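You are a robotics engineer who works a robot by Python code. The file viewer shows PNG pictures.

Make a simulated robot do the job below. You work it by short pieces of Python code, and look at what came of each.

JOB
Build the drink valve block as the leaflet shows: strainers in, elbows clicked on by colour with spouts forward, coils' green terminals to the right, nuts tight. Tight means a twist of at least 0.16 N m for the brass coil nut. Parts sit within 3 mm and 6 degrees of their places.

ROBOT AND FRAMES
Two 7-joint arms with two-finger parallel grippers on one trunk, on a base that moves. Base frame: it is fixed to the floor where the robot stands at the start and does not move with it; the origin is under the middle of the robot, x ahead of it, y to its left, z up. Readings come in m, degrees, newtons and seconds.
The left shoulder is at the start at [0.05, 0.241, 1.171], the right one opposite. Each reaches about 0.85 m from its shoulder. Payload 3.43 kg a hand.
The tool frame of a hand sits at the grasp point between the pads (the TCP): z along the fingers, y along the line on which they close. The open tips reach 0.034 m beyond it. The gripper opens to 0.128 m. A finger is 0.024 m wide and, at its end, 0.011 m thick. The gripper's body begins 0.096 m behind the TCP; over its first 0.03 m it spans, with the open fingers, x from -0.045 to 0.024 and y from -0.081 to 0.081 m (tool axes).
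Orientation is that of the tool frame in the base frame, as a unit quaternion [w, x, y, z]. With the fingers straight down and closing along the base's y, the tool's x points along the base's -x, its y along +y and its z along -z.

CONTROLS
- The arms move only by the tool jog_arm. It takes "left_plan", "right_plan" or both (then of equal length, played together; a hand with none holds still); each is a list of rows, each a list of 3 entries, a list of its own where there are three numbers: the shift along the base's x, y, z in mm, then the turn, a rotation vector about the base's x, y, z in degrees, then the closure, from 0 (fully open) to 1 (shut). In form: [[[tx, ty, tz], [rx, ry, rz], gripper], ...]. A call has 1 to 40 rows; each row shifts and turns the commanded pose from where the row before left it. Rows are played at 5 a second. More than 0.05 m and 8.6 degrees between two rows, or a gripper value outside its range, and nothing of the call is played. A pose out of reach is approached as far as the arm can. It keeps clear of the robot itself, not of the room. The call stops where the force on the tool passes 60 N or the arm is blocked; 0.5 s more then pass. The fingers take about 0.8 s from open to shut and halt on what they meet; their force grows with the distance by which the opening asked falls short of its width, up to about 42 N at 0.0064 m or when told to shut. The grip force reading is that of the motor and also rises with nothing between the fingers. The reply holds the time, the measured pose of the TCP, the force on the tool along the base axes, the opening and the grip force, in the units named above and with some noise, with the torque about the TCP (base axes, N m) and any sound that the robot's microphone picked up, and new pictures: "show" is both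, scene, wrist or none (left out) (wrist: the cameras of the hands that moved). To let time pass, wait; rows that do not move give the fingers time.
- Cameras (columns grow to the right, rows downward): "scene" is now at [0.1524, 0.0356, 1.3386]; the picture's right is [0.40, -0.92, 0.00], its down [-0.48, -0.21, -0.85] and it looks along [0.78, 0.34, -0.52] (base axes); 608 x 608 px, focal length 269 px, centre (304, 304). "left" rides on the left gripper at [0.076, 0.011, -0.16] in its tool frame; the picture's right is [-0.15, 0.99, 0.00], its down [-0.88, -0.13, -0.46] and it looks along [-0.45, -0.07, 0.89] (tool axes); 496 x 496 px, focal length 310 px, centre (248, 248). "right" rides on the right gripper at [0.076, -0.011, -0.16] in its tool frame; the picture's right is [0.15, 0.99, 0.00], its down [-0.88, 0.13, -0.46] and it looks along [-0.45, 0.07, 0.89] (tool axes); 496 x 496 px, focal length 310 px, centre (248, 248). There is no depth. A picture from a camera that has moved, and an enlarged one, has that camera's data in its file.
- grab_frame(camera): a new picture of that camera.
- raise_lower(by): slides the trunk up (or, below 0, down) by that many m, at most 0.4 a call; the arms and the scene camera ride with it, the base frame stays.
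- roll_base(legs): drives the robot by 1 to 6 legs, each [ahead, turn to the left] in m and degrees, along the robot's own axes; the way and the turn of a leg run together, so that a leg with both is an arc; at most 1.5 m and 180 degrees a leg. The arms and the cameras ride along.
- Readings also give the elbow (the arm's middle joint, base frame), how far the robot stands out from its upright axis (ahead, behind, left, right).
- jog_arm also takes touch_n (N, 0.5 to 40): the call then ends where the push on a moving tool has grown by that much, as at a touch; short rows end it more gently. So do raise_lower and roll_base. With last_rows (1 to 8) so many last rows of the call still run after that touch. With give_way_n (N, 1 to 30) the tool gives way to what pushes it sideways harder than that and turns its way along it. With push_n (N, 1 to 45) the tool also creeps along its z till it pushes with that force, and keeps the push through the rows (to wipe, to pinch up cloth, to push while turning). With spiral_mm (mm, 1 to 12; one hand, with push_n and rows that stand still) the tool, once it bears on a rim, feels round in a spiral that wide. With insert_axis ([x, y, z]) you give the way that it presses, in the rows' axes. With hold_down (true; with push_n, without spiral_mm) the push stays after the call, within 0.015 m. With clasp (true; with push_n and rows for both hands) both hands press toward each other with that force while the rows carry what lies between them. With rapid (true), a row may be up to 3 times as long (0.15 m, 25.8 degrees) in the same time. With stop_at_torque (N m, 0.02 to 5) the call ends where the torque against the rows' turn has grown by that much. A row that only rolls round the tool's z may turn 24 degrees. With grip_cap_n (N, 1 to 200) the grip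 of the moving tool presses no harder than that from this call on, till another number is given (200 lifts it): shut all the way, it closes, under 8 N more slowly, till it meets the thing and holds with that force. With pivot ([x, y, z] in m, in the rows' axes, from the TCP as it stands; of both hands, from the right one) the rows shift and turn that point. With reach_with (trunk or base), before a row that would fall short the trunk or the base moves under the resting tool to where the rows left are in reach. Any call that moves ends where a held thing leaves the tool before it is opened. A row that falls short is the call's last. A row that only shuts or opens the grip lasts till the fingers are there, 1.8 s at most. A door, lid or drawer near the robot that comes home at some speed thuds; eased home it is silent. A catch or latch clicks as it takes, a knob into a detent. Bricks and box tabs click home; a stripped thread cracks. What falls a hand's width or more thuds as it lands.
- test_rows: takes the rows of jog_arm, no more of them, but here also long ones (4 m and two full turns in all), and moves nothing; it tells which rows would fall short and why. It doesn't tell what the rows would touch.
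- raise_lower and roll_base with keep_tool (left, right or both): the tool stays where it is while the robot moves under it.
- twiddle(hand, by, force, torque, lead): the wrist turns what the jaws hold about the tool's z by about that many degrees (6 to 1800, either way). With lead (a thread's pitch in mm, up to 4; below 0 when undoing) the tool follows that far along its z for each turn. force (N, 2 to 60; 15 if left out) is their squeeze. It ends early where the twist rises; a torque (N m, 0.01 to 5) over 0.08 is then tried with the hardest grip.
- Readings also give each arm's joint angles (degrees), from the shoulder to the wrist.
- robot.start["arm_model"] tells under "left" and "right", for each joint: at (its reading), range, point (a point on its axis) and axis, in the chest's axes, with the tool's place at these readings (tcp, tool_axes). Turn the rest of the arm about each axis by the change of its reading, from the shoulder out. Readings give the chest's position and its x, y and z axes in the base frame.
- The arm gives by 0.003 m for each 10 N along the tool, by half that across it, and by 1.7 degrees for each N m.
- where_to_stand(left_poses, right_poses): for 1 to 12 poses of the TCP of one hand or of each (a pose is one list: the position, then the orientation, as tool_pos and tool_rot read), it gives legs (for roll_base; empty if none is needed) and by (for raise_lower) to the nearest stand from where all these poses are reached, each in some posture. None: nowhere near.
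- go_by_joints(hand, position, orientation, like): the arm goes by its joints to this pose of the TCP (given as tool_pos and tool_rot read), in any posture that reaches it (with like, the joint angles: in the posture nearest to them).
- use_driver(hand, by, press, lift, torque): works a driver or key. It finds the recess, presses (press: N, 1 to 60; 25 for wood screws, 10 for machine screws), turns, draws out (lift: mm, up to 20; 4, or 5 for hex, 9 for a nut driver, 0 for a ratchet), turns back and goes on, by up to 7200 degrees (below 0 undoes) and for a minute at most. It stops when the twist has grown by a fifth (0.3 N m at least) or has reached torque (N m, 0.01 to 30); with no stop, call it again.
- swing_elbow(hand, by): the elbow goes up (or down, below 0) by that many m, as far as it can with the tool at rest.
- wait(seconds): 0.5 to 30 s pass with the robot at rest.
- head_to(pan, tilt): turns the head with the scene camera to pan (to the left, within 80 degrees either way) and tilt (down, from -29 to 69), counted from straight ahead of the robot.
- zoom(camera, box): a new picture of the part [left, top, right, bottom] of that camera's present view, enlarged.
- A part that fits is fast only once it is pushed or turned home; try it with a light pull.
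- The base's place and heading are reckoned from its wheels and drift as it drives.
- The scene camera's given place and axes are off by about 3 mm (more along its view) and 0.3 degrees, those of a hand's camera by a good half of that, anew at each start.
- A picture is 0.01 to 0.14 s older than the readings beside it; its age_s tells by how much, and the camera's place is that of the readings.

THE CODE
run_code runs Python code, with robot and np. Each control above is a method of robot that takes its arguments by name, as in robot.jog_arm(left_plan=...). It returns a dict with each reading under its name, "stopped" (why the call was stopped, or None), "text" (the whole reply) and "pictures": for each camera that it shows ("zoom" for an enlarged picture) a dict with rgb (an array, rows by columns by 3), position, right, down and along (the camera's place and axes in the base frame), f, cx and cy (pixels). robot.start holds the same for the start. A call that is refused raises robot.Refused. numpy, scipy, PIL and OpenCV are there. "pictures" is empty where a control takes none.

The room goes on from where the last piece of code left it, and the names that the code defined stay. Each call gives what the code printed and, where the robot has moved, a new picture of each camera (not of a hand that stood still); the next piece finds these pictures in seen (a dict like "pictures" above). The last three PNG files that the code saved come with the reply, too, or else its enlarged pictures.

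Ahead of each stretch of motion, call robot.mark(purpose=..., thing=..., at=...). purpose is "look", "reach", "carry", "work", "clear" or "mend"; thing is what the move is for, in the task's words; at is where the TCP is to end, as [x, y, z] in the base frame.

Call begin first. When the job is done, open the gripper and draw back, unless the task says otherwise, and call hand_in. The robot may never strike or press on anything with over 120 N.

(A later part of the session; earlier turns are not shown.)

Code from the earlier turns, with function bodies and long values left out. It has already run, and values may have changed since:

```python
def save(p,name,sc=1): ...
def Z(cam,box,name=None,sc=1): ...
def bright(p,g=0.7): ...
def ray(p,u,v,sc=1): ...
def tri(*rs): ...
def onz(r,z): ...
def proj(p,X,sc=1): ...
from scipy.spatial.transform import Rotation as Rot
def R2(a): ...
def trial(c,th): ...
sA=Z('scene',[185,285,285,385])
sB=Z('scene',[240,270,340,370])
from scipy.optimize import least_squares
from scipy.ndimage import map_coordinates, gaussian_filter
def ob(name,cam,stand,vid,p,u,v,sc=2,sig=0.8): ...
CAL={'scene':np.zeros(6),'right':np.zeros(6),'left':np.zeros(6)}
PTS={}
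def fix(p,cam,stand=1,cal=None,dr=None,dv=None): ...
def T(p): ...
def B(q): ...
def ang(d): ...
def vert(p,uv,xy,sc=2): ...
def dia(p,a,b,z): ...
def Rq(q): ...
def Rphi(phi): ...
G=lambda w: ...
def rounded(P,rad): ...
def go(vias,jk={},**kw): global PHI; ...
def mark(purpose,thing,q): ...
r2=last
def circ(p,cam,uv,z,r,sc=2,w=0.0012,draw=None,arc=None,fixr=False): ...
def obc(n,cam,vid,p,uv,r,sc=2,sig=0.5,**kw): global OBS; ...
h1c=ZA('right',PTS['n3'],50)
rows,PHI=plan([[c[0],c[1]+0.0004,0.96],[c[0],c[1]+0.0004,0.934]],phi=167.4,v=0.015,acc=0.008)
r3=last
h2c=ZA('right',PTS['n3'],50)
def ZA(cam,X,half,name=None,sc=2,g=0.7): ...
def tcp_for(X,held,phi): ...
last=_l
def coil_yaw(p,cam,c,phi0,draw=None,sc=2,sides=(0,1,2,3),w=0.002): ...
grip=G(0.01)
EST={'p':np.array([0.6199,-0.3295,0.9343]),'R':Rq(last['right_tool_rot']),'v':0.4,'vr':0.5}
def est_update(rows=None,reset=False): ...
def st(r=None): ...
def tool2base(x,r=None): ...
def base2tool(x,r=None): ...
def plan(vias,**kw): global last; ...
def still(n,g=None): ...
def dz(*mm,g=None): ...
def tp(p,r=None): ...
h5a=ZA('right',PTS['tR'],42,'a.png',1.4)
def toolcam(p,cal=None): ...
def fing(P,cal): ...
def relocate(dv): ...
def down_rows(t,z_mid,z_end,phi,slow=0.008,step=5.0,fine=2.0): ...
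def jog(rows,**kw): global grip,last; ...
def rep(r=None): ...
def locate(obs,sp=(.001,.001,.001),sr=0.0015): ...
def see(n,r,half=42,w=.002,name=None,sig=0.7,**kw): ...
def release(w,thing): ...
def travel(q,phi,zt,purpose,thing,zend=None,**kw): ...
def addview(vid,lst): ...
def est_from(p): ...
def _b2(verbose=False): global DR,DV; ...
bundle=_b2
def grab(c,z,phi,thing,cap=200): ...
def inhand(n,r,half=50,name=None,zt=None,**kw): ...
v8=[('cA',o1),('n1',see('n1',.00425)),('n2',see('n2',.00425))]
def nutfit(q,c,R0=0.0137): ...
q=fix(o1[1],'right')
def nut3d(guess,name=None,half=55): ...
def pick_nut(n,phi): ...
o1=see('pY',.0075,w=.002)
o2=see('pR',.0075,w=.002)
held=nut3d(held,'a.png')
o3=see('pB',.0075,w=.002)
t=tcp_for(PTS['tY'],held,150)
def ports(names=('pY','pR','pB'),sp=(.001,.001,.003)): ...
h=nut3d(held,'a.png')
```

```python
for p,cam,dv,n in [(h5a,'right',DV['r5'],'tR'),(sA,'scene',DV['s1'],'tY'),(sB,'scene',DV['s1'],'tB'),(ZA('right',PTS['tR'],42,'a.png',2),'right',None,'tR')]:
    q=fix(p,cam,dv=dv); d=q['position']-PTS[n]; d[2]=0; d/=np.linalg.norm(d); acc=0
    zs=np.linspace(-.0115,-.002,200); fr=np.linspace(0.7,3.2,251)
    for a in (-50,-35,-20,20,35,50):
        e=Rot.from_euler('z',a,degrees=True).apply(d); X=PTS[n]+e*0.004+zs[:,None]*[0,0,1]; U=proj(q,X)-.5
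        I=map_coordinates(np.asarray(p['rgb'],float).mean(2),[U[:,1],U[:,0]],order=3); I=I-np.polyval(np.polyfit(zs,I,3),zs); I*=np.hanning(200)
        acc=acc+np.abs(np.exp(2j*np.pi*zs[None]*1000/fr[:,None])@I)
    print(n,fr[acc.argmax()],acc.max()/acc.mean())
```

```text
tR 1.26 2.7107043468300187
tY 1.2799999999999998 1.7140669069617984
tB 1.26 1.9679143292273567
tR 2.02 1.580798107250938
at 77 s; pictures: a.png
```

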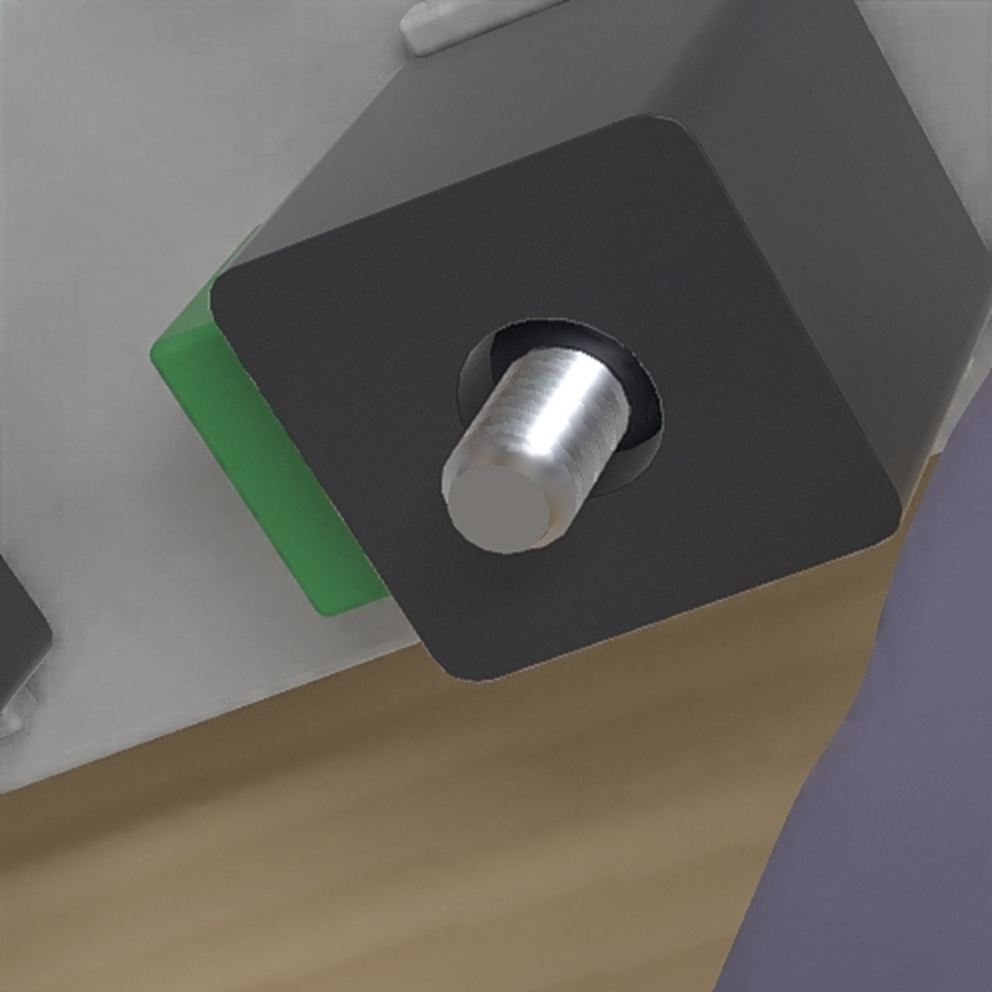

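```python
def twid(by,**kw):
    global last,grip,PHI
    p=st()[0]; mark('work','brass coil nut',p-[0,0,0.00125*by/360])
    last=robot.twiddle(hand='right',by=by,lead=1.25,**kw); rep(last)
    pm,ph,_=st(last); EST.update(p=np.r_[p[:2],pm[2]],R=Rphi(ph),v=0.3,vr=0.3); PHI=ph; grip=G(last['right_opening'])
twid(720,torque=0.24,force=25)
s8=ZA('scene',PTS['tY'],35,'c.png',1.4); h=ZA('right',tool2base(held),55,'a.png',1.6)
```

```text
t 102.3 tcp [0.7342 0.1164 0.9891] phi -29.9 tilt [ 0.13 -0.22] F [ 0.1 -0.1  0.1] M [ 0.035 -0.053  0.   ] open 0.0419 gf 0.0 j7 106.2 elb [ 0.641 -0.165  1.177]
  > right_mean force: [0.14, -0.4, -0.27]
  > fingers rolled: 720.0
  > strokes: 5
at 102 s; pictures: scene, right, c.png, a.png
```

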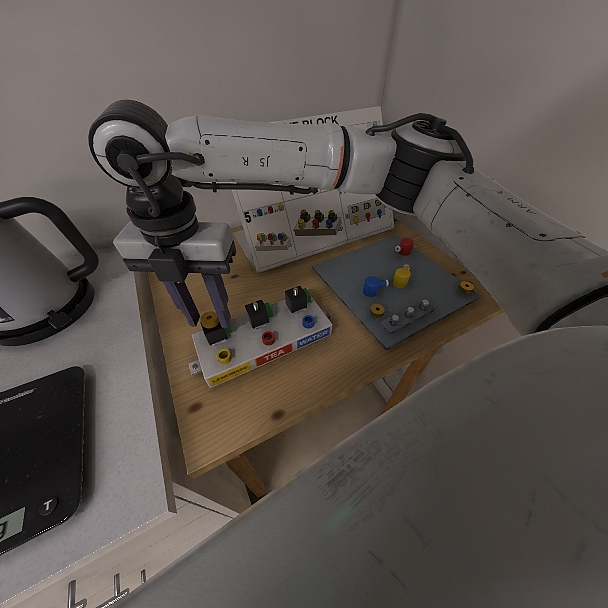

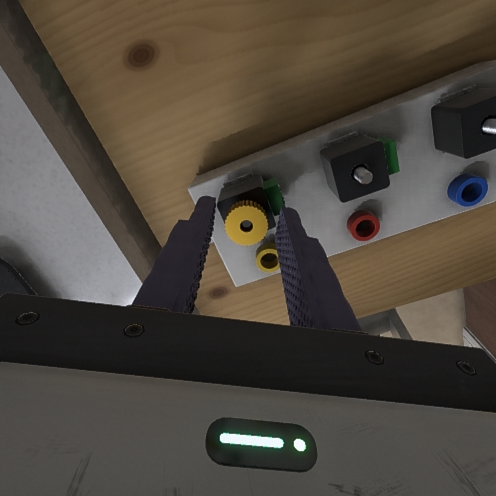

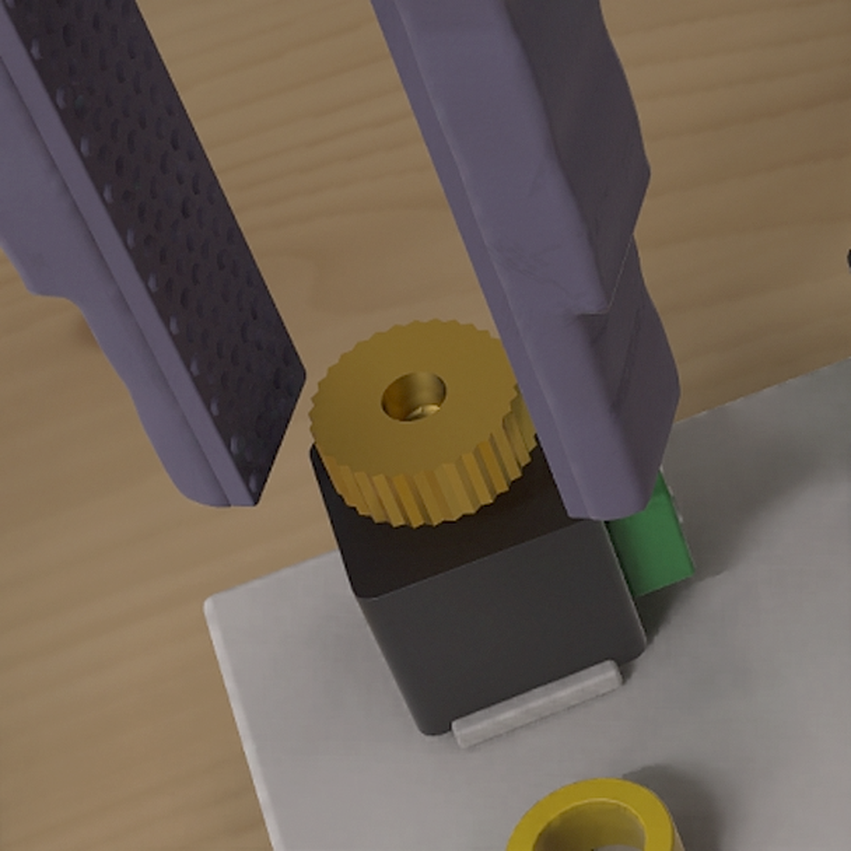

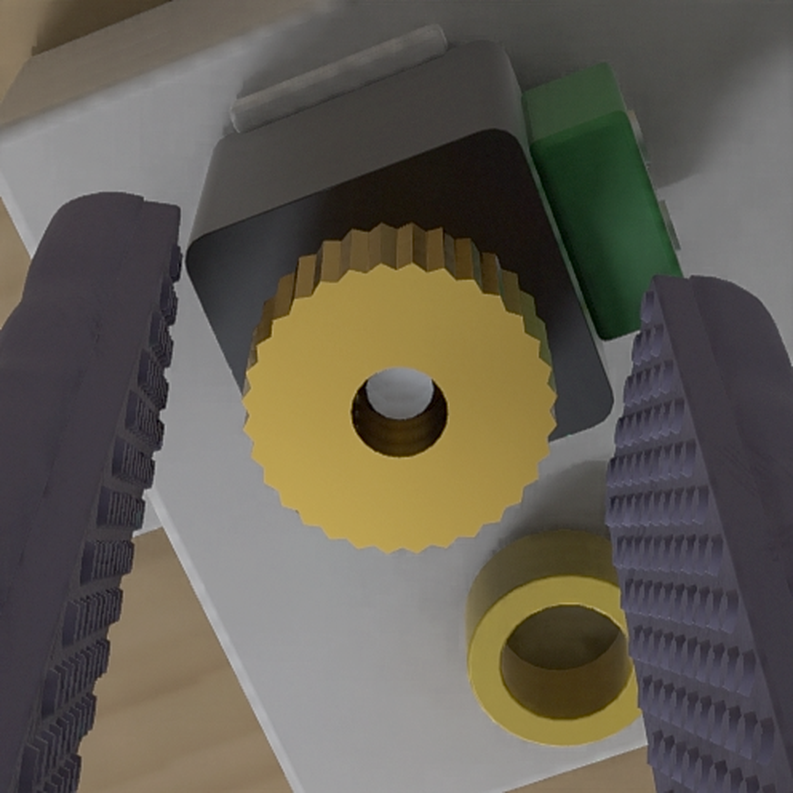

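```python
ports(('pR','pB')); h=nut3d(held); print(T(tool2base(h)))
assert abs(h[0])<0.002 and 0.021<h[2]<0.026
twid(1800,torque=0.24,force=25)
s8=ZA('scene',PTS['tY'],35,'c.png',1.4); h=ZA('right',tool2base(held),55,'a.png',1.6)
```

```text
res [-0.3 -0.6  0.3  0.5  0.6  0.2  0.4 -0.3 -0.5 -0.6]
  reloc [ 0.67 -0.26  1.18] [-0.03 -0.04 -0.05]
  est (array([0.7343, 0.1156, 0.9903]), np.float64(-29.98608149522917), array([ 0.0152, -0.0439]))
  circ [0.7333 0.1159 0.9666] d 8.61 inl 0.98 px [499.9 525.4]
  nut N 32 D 27.388 amp 0.27 dc [-0.01 -0.01] inl 0.96
  nut in tool [-1.08  0.17 23.76]
[0.7333 0.1159 0.9665]
t 143.7 tcp [0.7331 0.116  0.9859] phi 137.2 tilt [ 0.29 -0.55] F [ 0.2  1.2 -0.3] M [-0.014 -0.002  0.05 ] open 0.0414 gf 0.0 j7 -60.6 elb [ 0.645 -0.164  1.172]
  > right_mean force: [-0.35, 0.47, 0.15]
  > fingers rolled: 788.0
  > strokes: 7
  > stopped: the twist at the wrist rose to the torque asked for
at 144 s; pictures: scene, right, c.png, a.png
```

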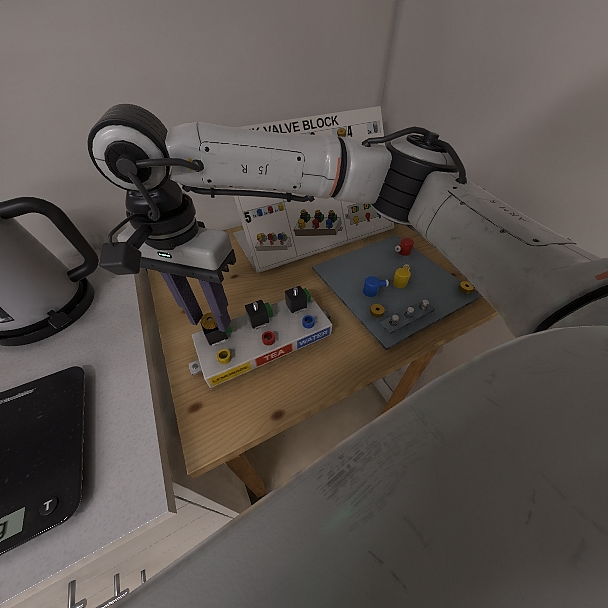

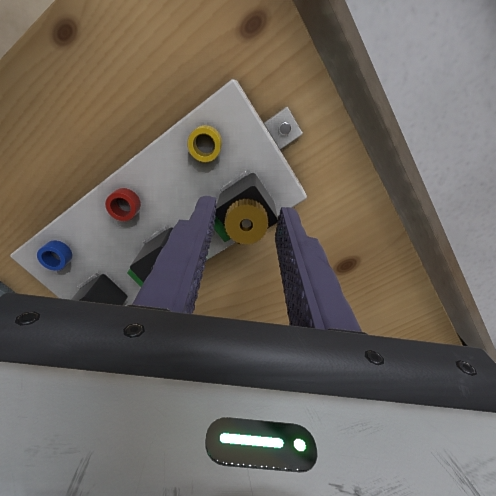

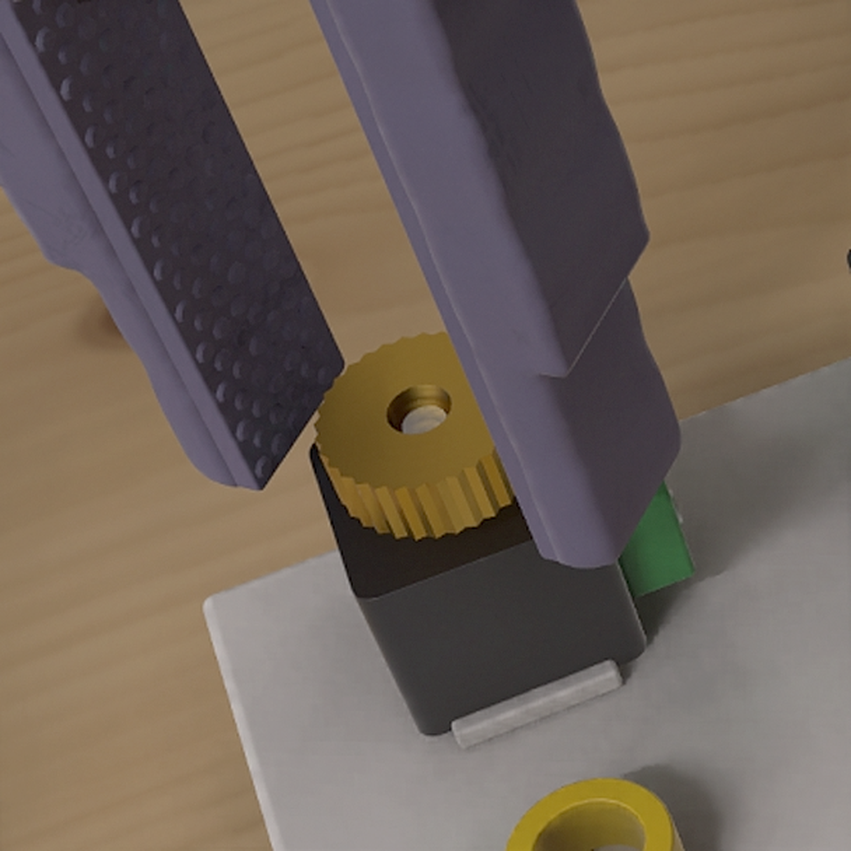

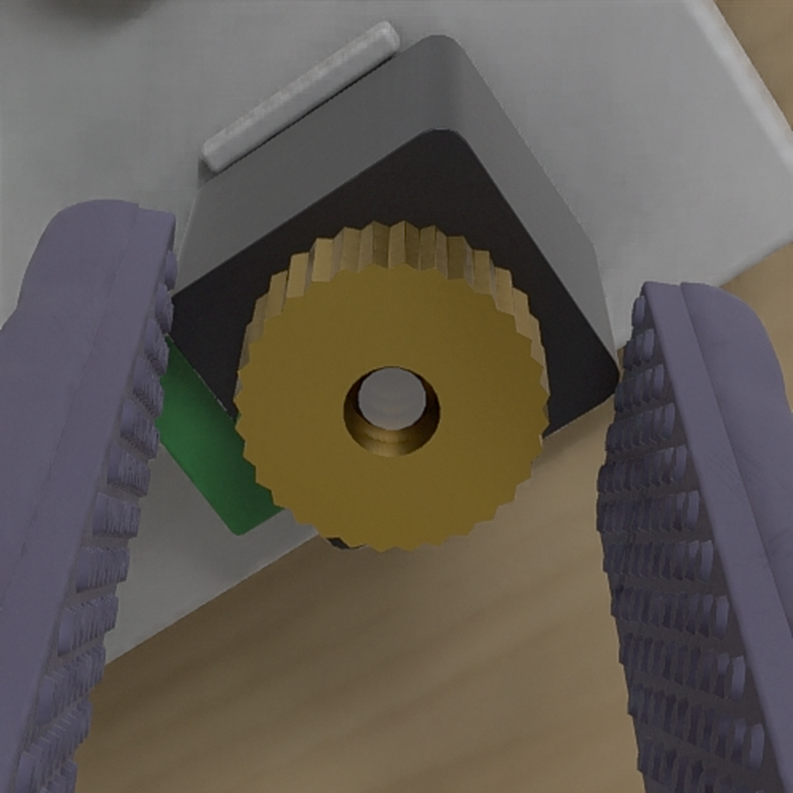

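```python
ports(); h=nut3d(held); print('nut top',T(tool2base(h)))
c=T(PTS['n3'])
travel([c[0],c[1],0.958],125,1.04,'reach','brass coil nut',0.926,rad=0.04,rs=(0.025,0.005))
h=nut3d(base2tool(PTS['n3']),'a.png')
```

```text
res [-4.4 -0.2  8.  -4.  -3.4  4.3 -2.1  0.6  0.  -3.1 -1.9  4.5]
  reloc [-1.08  1.27  0.24] [-0.27 -0.16  0.39]
  est (array([0.7332, 0.1168, 0.9861]), np.float64(137.60516739515538), array([-0.0356, -0.3131]))
  circ [0.7324 0.1172 0.9625] d 5.94 inl 1.00 px [490.7 517.7]
  nut N 30 D 27.658 amp 0.15 dc [0.93 0.02] inl 0.48
  nut in tool [ 0.7  -0.15 21.96]
nut top [0.7326 0.1171 0.9642]
t 148.1 tcp [ 0.6205 -0.405   0.9591] phi 124.6 tilt [ 0.24 -0.25] F [ 0.7  0.3 -0.4] M [-0.006 -0.008 -0.02 ] open 0.0414 gf 0.1 j7 -119.7 elb [ 0.32  -0.409  1.169]
  innov [ 0.2 -1.8  1.1] [-0.05 -0.34 -0.45]
  circ [ 0.62   -0.4022  0.9037] d 8.52 inl 1.00 px [489.2 505.8]
  nut N 32 D 27.217 amp 0.27 dc [-0.03 -0.  ] inl 0.98
  nut in tool [ 0.52  0.34 55.83]
at 148 s; pictures: scene, right, a.png
```

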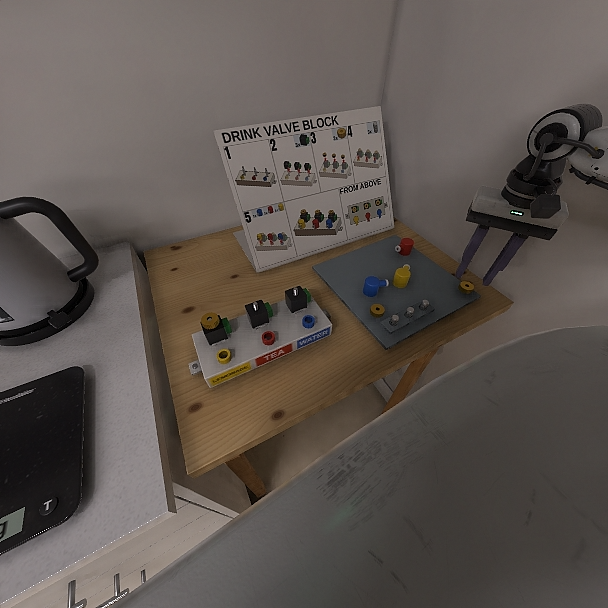

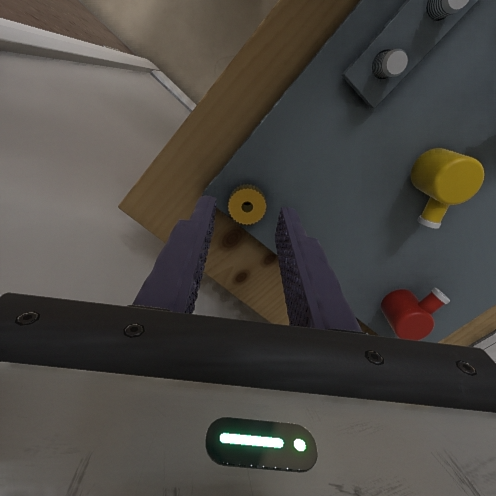

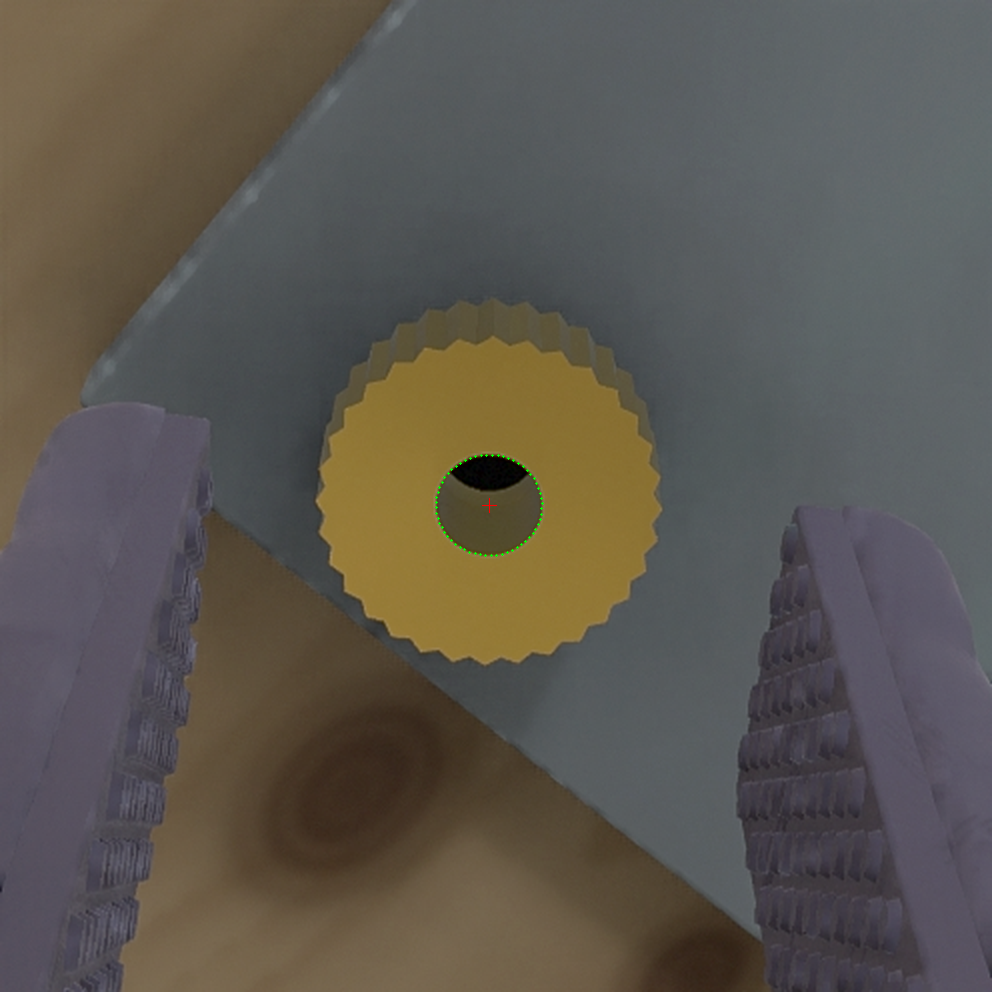

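```python
def coarse(q,c,radii,span=0.004):
    im=gaussian_filter((np.asarray(q['rgb'],float)/255)**0.6,(1,1,0))
    a=np.linspace(0,2*np.pi,60,endpoint=False); e=np.stack([np.cos(a),np.sin(a),0*a],1)
    gq=np.arange(-span,span+1e-6,0.00015); D=np.stack(np.meshgrid(gq,gq,[0]),-1).reshape(-1,3); sc=0
    def smp(r):
        U=proj(q,c+D[:,None,:]+e[None]*r)-.5
        return np.stack([map_coordinates(im[...,k],[U[...,1],U[...,0]],order=1,mode='nearest') for k in range(3)],-1)
    for r in radii: sc=sc+np.sqrt(np.minimum(np.linalg.norm(smp(r+.00025)-smp(r-.00025),axis=-1),0.08)).mean(1)
    return c+D[sc.argmax()]
def see(n,r,half=42,w=.003,name=None,sig=0.7,**kw):
    p=ZA('right',PTS[n],half,name); q=fix(p,'right')
    c=coarse(q,PTS[n],[.00755,.0114] if n[0]=='p' else [r])
    c,rr,u=circ(p,'right',proj(q,c,2),PTS[n][2],r,w=.0005,draw=name,**kw); return (PTS[n],p,u,sig)
def nut3d(guess,name=None,half=55):
    p=ZA('right',tool2base(guess),half,name); X=tool2base(guess); q=fix(p,'right'); X=coarse(q,X,[.0043,.0137])
    cc,_,_=circ(p,'right',proj(q,X,2),X[2],.0043,w=.0004,draw=name)
    cc,R=nutfit(q,cc); cc=q['position']+(cc-q['position'])*0.0137/R; h=base2tool(cc); print('  nut in tool',(h*1000).round(2)); return h
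def locate(obs,sp=(.001,.001,.001),sr=0.001):
    def f(x):
        r=[]
        for X,p,uv,sg in obs: r+=list((proj(fix(p,'right',dv=x),X)-np.array(uv)/2)/sg)
        return np.r_[r,x[:3]/sp,x[3:]/sr]
    s=least_squares(f,np.zeros(6),x_scale=1e-3); print('  res',s.fun.round(1)); assert np.abs(s.fun[:-6]).max()<3,'bad fit'
    relocate(s.x); return s.x
EST['R']=Rot.from_rotvec(-Rot.from_euler('z',-12.6,degrees=True).apply(np.radians([-0.27,-0.16,0.39])))*EST['R']
locate([see('n3',.0043),see('s3',.00578,name='b.png')],sp=(.002,.002,.002),sr=0.0015); print(st())
s9=ZA('scene',PTS['tY'],50,'c.png',2)
q=fix(s9,'scene'); cp,_,_=circ(s9,'scene',proj(q,coarse(q,PTS['pY'],[.00755,.0114]),2),PTS['pY'][2],.00755,w=.0005)
X=coarse(q,PTS['tY']+[0,0,.003],[.0043,.0137]); cn,_,u=circ(s9,'scene',proj(q,X,2),X[2],.0043,w=.0004,draw='c.png')
print('nut top z',vert(q,u,PTS['tY']+cp-PTS['pY']))
```

```text
circ [ 0.6202 -0.4019  0.9037] d 8.54 inl 1.00 px [487.1 508.6]
  circ [ 0.6212 -0.2783  0.9136] d 11.54 inl 1.00 px [451.1 528.5]
  res [ 0.3  0.4 -0.2 -0.3  0.2 -0.4  0.5 -0.2 -0.3  1. ]
  reloc [-0.08 -0.88  1.05] [-0.02 -0.02  0.08]
(array([ 0.6203, -0.4041,  0.9591]), np.float64(124.66346831472087), array([0.1311, 0.2502]))
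  circ [0.6807 0.1158 0.9253] d 15.13 inl 0.97 px [ 770.3 1031.5]
  circ [0.7334 0.1157 0.9626] d 8.69 inl 0.93 px [601.6 591.2]
nut top z 0.9632640726620125
at 148 s; pictures: b.png, c.png
```

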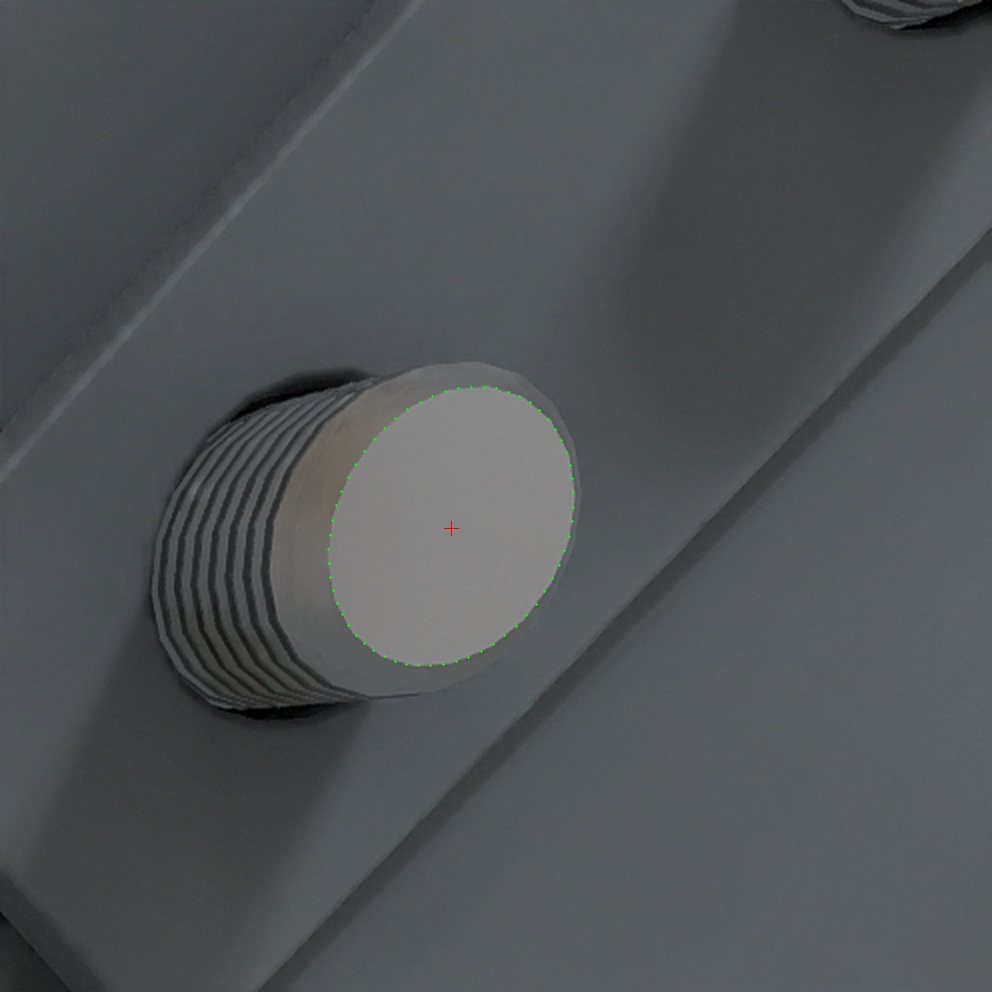

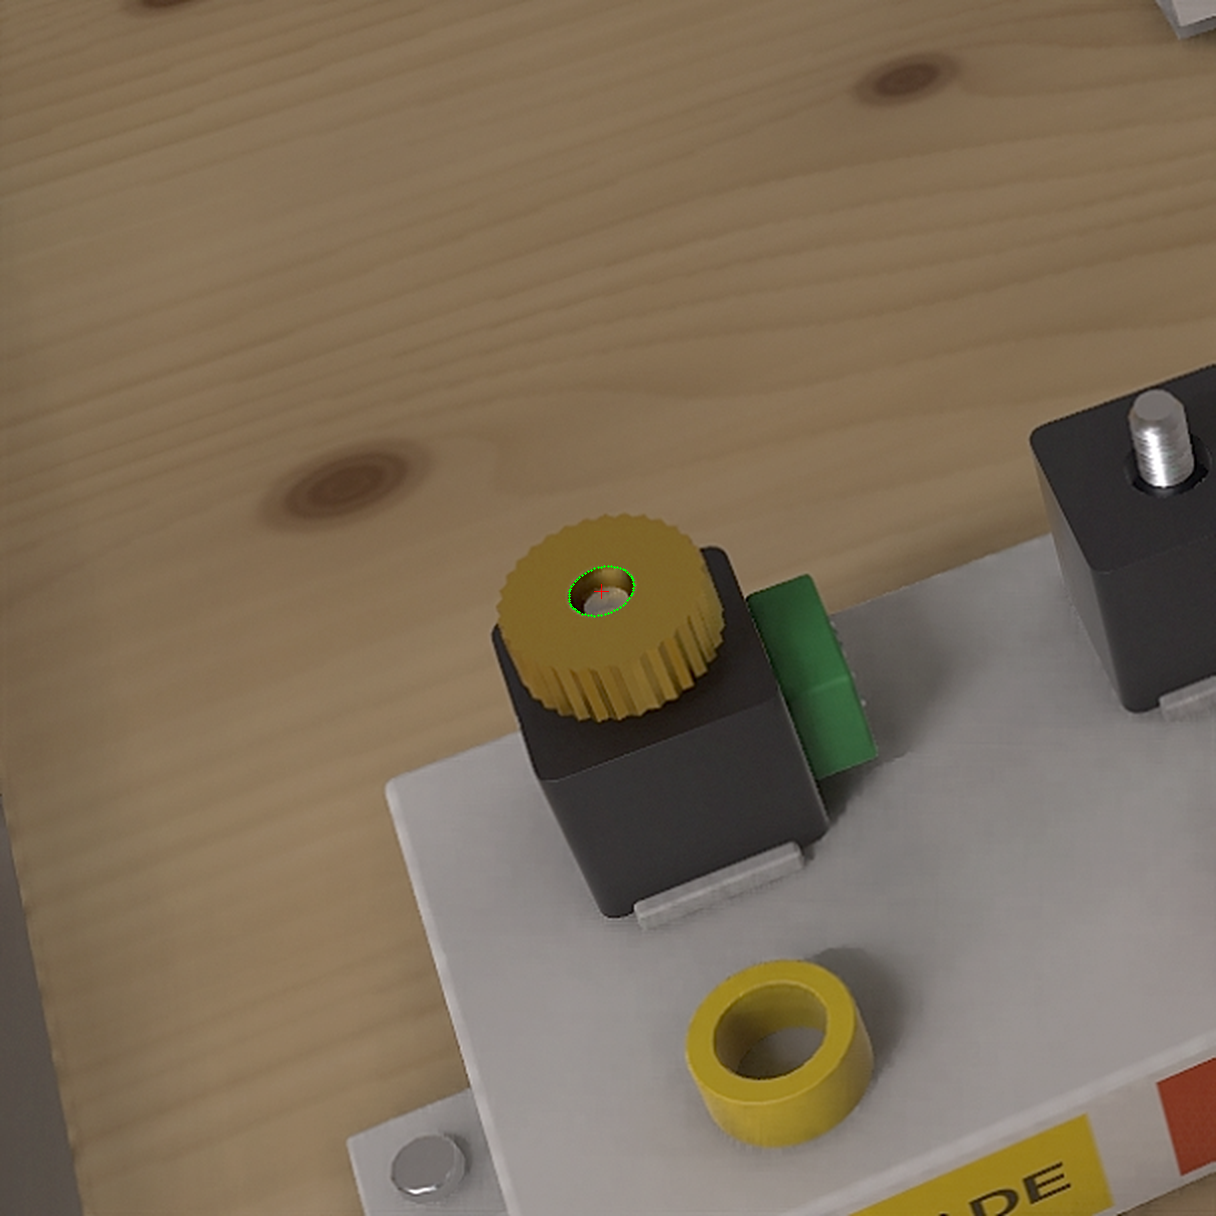

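```python
held=pick_nut('n3',125)
assert abs(last['right_opening']-0.027)<0.002
t=tcp_for(PTS['tR'],held,150)
travel([t[0],t[1],1.004],150,1.024,'carry','brass coil nut',0.992,v=0.034,acc=0.006,rs=(0.03,0.004),rad=0.04)
ports(sp=(.001,.001,.001))
held=nut3d(held); print(T(tool2base(held)),T(PTS['tR'])); s8=ZA('scene',PTS['tR'],35,'c.png',1.2)
```

```text
circ [ 0.6203 -0.4031  0.9037] d 8.56 inl 1.00 px [489.1 505.8]
  nut N 32 D 27.343 amp 0.28 dc [-0.03  0.01] inl 0.98
  nut in tool [ 0.5   0.35 55.9 ]
shift [-0.051   0.0984  0.4504]
t 149.2 tcp [ 0.6189 -0.4042  0.9263] phi 125.1 tilt [-0.01 -0.49] F [0.1 0.7 0.4] M [ 0.017 -0.026 -0.01 ] open 0.0414 gf 0.0 j7 -119.7 elb [ 0.319 -0.413  1.172]
  innov [-1.5 -1.   0.1] [-0.39 -0.29  0.12]
t 150.0 tcp [ 0.6188 -0.4043  0.9264] phi 125.1 tilt [-0.01 -0.49] F [-0.2  0.7  0.7] M [ 0.01 -0.02  0.03] open 0.0263 gf 41.8 j7 -119.7 elb [ 0.319 -0.413  1.172]
  > right_mean force: [-0.19, 0.01, 0.3]
  innov [-1.5 -1.1  0.2] [-0.36 -0.27  0.11]
  circ [ 0.6207 -0.4039  0.9037] d 8.60 inl 1.00 px [462.2 501.8]
  nut N 32 D 27.393 amp 0.28 dc [-0.01  0.  ] inl 0.88
  nut in tool [-0.83  0.01 22.55]
t 154.9 tcp [0.7318 0.0346 1.0046] phi 149.9 tilt [ 0.16 -0.38] F [-0.1  0.6 -0.5] M [ 0.031 -0.025  0.01 ] open 0.0263 gf 41.7 j7 -78.5 elb [ 0.618 -0.236  1.19 ]
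  innov [-0.5 -1.8  0.6] [-0.2  -0.36 -0.05]
  res [-1.   0.6  2.  -1.4 -1.1  0.8 -0.7 -1.  -0.3 -0.8 -0.3 -0.3]
  reloc [-1.2  -0.5  -0.25] [-0.05 -0.02 -0.02]
  est (array([0.7311, 0.0358, 1.0038]), np.float64(149.97830154525812), array([-0.002 , -0.0805]))
  circ [0.7318 0.0353 0.9812] d 8.63 inl 1.00 px [489.2 492.8]
  nut N 32 D 27.323 amp 0.27 dc [-0.02  0.01] inl 0.78
  nut in tool [-1.04  0.06 23.07]
[0.732  0.0353 0.9807] [0.733  0.036  0.9596]
at 155 s; pictures: scene, right, b.png, c.png
```

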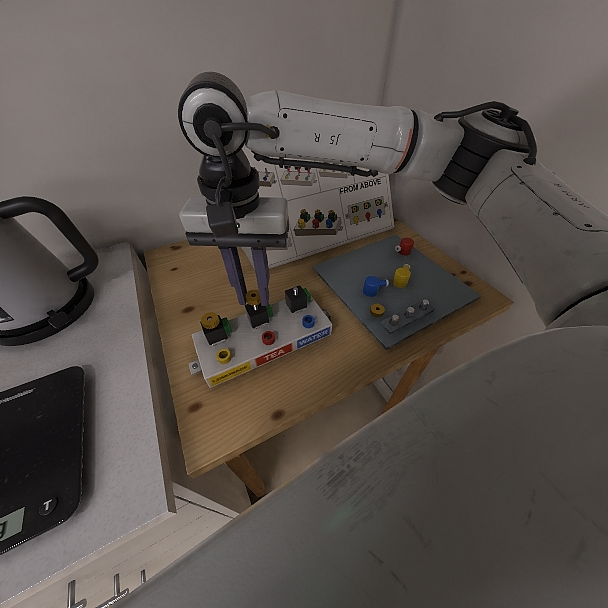

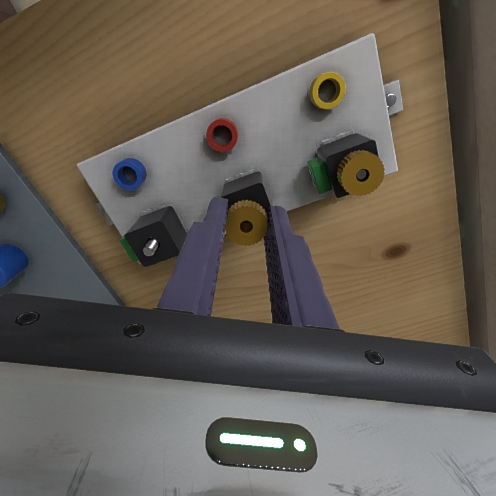

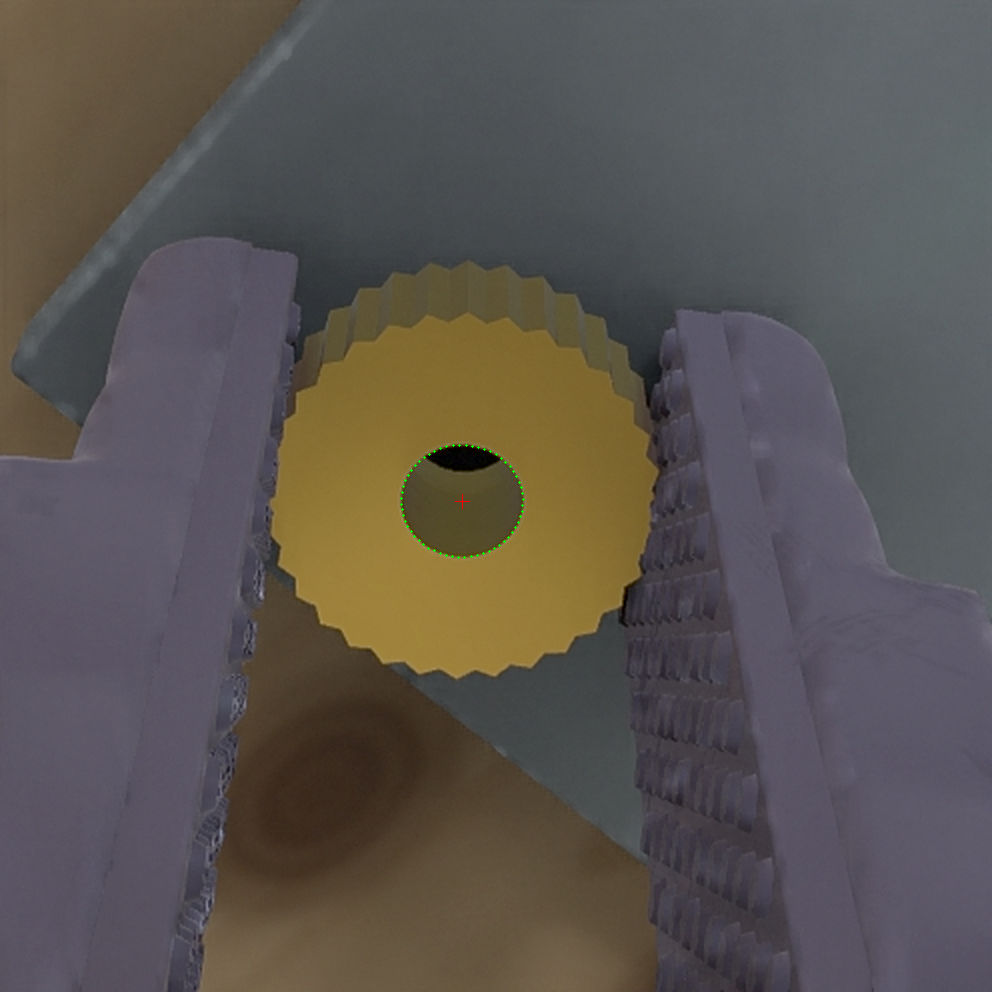

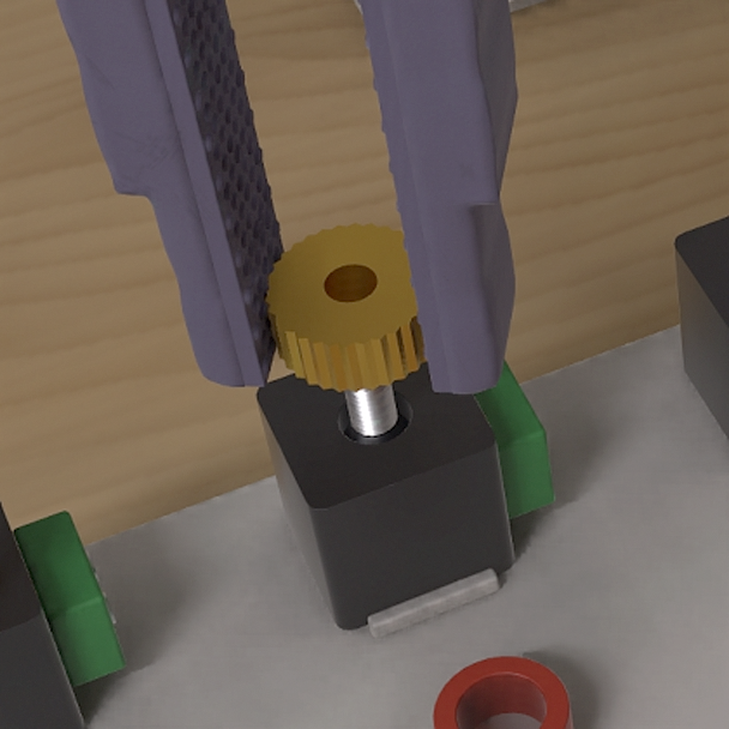

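```python
def set_nut(n,phi):
    t=tcp_for(PTS[n],held,phi); zc=0.9682+held[2]
    mark('carry','brass coil nut',[t[0],t[1],zc])
    jog(down_rows(t,1.0015,zc-0.004,phi,slow=0.02,fine=1.5),touch_n=4)
    ports(); h=nut3d(held,'a.png'); print('nut top',T(tool2base(h)),T(PTS[n])); return h
held=set_nut('tR',150)
```

```text
t 157.5 tcp [0.7326 0.0356 0.9913] phi 149.9 tilt [ 0.16 -0.38] F [0.1 0.3 0.2] M [-0.002  0.014  0.01 ] open 0.0263 gf 41.8 j7 -78.6 elb [ 0.617 -0.239  1.183]
  > stopped in row 11 (right hand): the force on the tool changed by as much as was asked; the commanded pose now lies on the row's line, as far along as the tool got
  res [-1.   0.6  2.2 -1.4 -1.2  0.8  0.3  0.1 -0.2 -0.7 -0.6 -0.3]
  reloc [ 0.26 -0.28 -0.46] [-0.04 -0.03 -0.02]
  est (array([0.7324, 0.0362, 0.9908]), np.float64(149.9814119033514), array([ 0.0032, -0.0501]))
  circ [0.7332 0.0357 0.9678] d 8.67 inl 1.00 px [507.3 501. ]
  nut N 32 D 27.396 amp 0.27 dc [0.   0.01] inl 0.78
  nut in tool [-1.01  0.05 23.09]
nut top [0.7333 0.0357 0.9678] [0.733  0.036  0.9596]
at 158 s; pictures: scene, right, a.png
```

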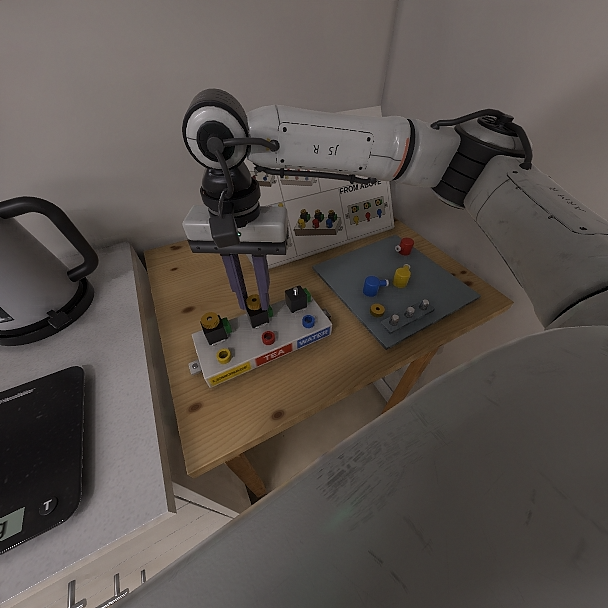

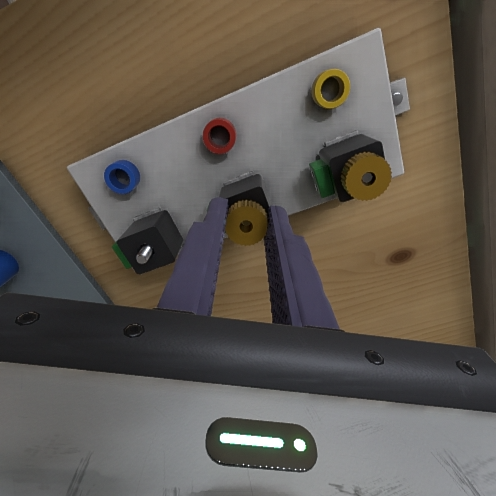

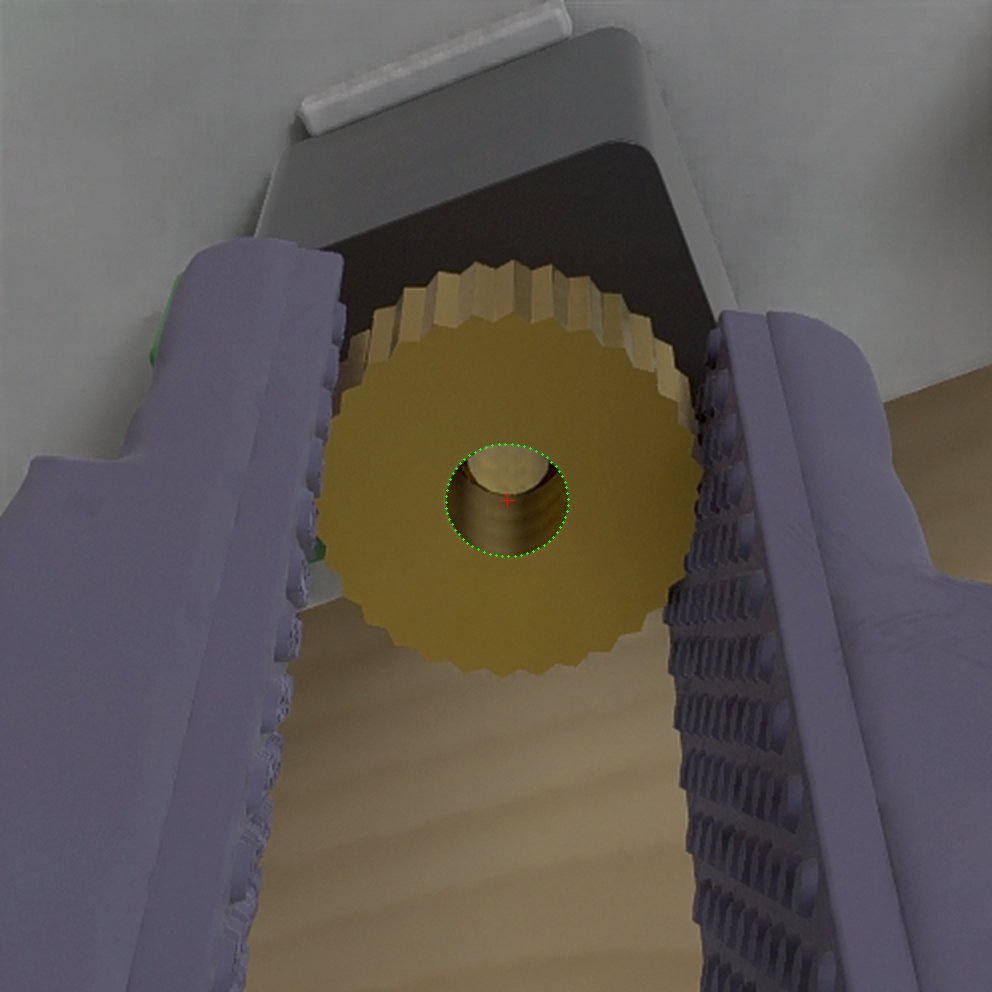

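```python
def first_stroke(n,deg=170):
    global PHI
    p,ph,_=st(); mark('work','brass coil nut',p-[0,0,0.005]); k=int(np.ceil(deg/8.5)); rows=[]; pp=p
    for i in range(1,k+1):
        q=tcp_for(PTS[n],held,ph-deg*i/k); q[2]=p[2]-0.00125*deg/360*i/k-0.0003*min(1,i/2)
        rows.append([[float(x) for x in B(q-pp)*1000],[0,0,-deg/k],1.0]); pp=q
    jog(rows,stop_at_torque=0.15)
    assert not last['stopped']
    d=T(PTS[n])-st()[0]; d[2]=0.0003
    jog(still(1,G(0.036))+[[[float(x) for x in B(d)*1000],[0,0,8.0],G(0.036)]]+[[[0,0,0],[0,0,(deg-8)/7],G(0.036)]]*7)
first_stroke('tR')
h=nut3d(np.array([0,0,held[2]])); print(T(tool2base(h)))
assert np.linalg.norm(h[:2])<0.0012
twid(1800,torque=0.24,force=25)
s8=ZA('scene',PTS['tR'],35,'c.png',1.2); h=ZA('right',tool2base(held),55,'a.png',1.4)
```

```text
t 161.9 tcp [0.7322 0.0351 0.9908] phi -20.0 tilt [-0.2   0.11] F [-1.1 -3.2  0.3] M [ 0.067 -0.028  0.05 ] open 0.0263 gf 42.2 j7 90.8 elb [ 0.62  -0.24   1.193]
  innov [-1.8 -0.6  0.8] [-0.07  0.19  0.01]
t 164.6 tcp [0.7332 0.0365 0.9898] phi 150.2 tilt [ 0.41 -0.42] F [-0.1 -0.8  0.2] M [ 0.011  0.03  -0.03 ] open 0.0361 gf 0.1 j7 -78.5 elb [ 0.615 -0.237  1.181]
  innov [ 0.2  0.5 -0.5] [-0.04 -0.53  0.19]
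  circ [0.7338 0.0348 0.9672] d 8.69 inl 0.99 px [470.9 502.3]
  nut N 32 D 27.458 amp 0.29 dc [-0.01 -0.02] inl 0.82
  nut in tool [-1.03 -0.64 22.71]
[0.7336 0.0349 0.9676]
Traceback (most recent call last):
  File "code46", line 13, in <module>
    assert np.linalg.norm(h[:2])<0.0012
           ^^^^^^^^^^^^^^^^^^^^^^^^^^^^
AssertionError
at 165 s; pictures: scene, right, 275_zoom.png
```

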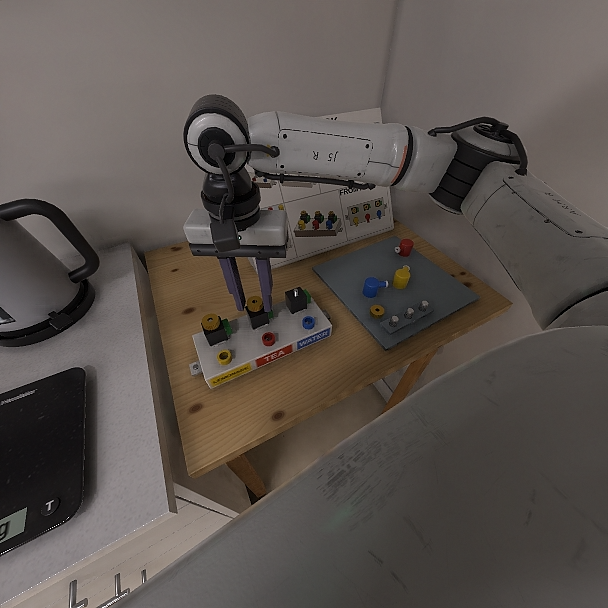

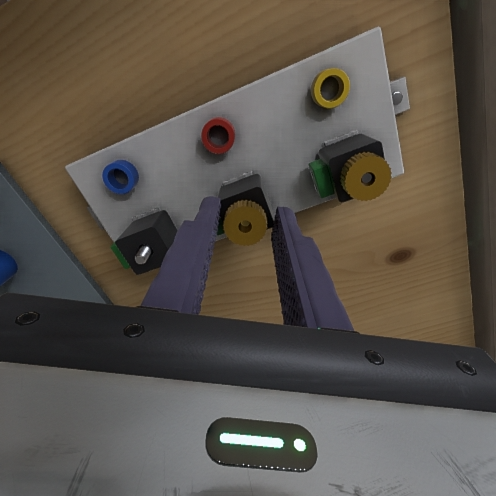

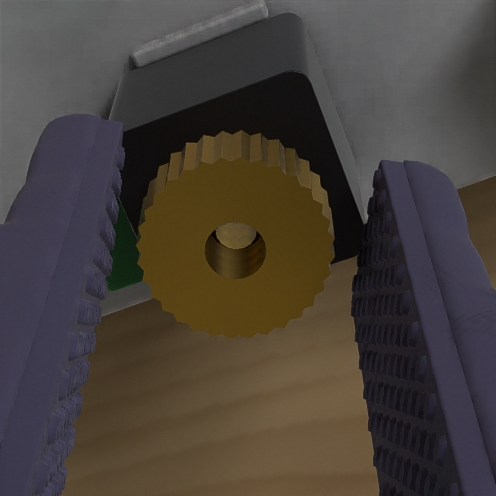

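```python
twid(1800,torque=0.24,force=25)
s8=ZA('scene',PTS['tR'],35,'c.png',1.2)
ports(); h=nut3d(np.array([0,0,held[2]]),'a.png'); print('nut top',T(tool2base(h)))
```

```text
t 218.1 tcp [0.7326 0.0354 0.9855] phi -11.7 tilt [-0.71 -0.43] F [ 0.3 -0.4 -0.2] M [0.006 0.008 0.   ] open 0.0426 gf 0.1 j7 82.7 elb [ 0.62  -0.231  1.14 ]
  > right_mean force: [0.13, -0.3, -0.07]
  > fingers rolled: 1292.0
  > strokes: 9
  > stopped: the twist at the wrist rose to the torque asked for
  res [ 0.1 -1.9 -0.4  0.   0.3  1.9 -0.  -0.2  0.1 -1.4 -1.  -2.7]
  reloc [-0.16 -0.22  0.39] [-0.08 -0.06 -0.15]
  est (array([0.7329, 0.0358, 0.9859]), np.float64(-11.86915768556887), array([-0.0026, -0.0993]))
  circ [0.732  0.0358 0.9628] d 8.62 inl 0.92 px [499.5 490.5]
  nut N 32 D 27.544 amp 0.30 dc [0.01 0.01] inl 0.82
  nut in tool [-0.46  0.05 22.13]
nut top [0.7324 0.0358 0.9638]
at 218 s; pictures: scene, right, c.png, a.png
```

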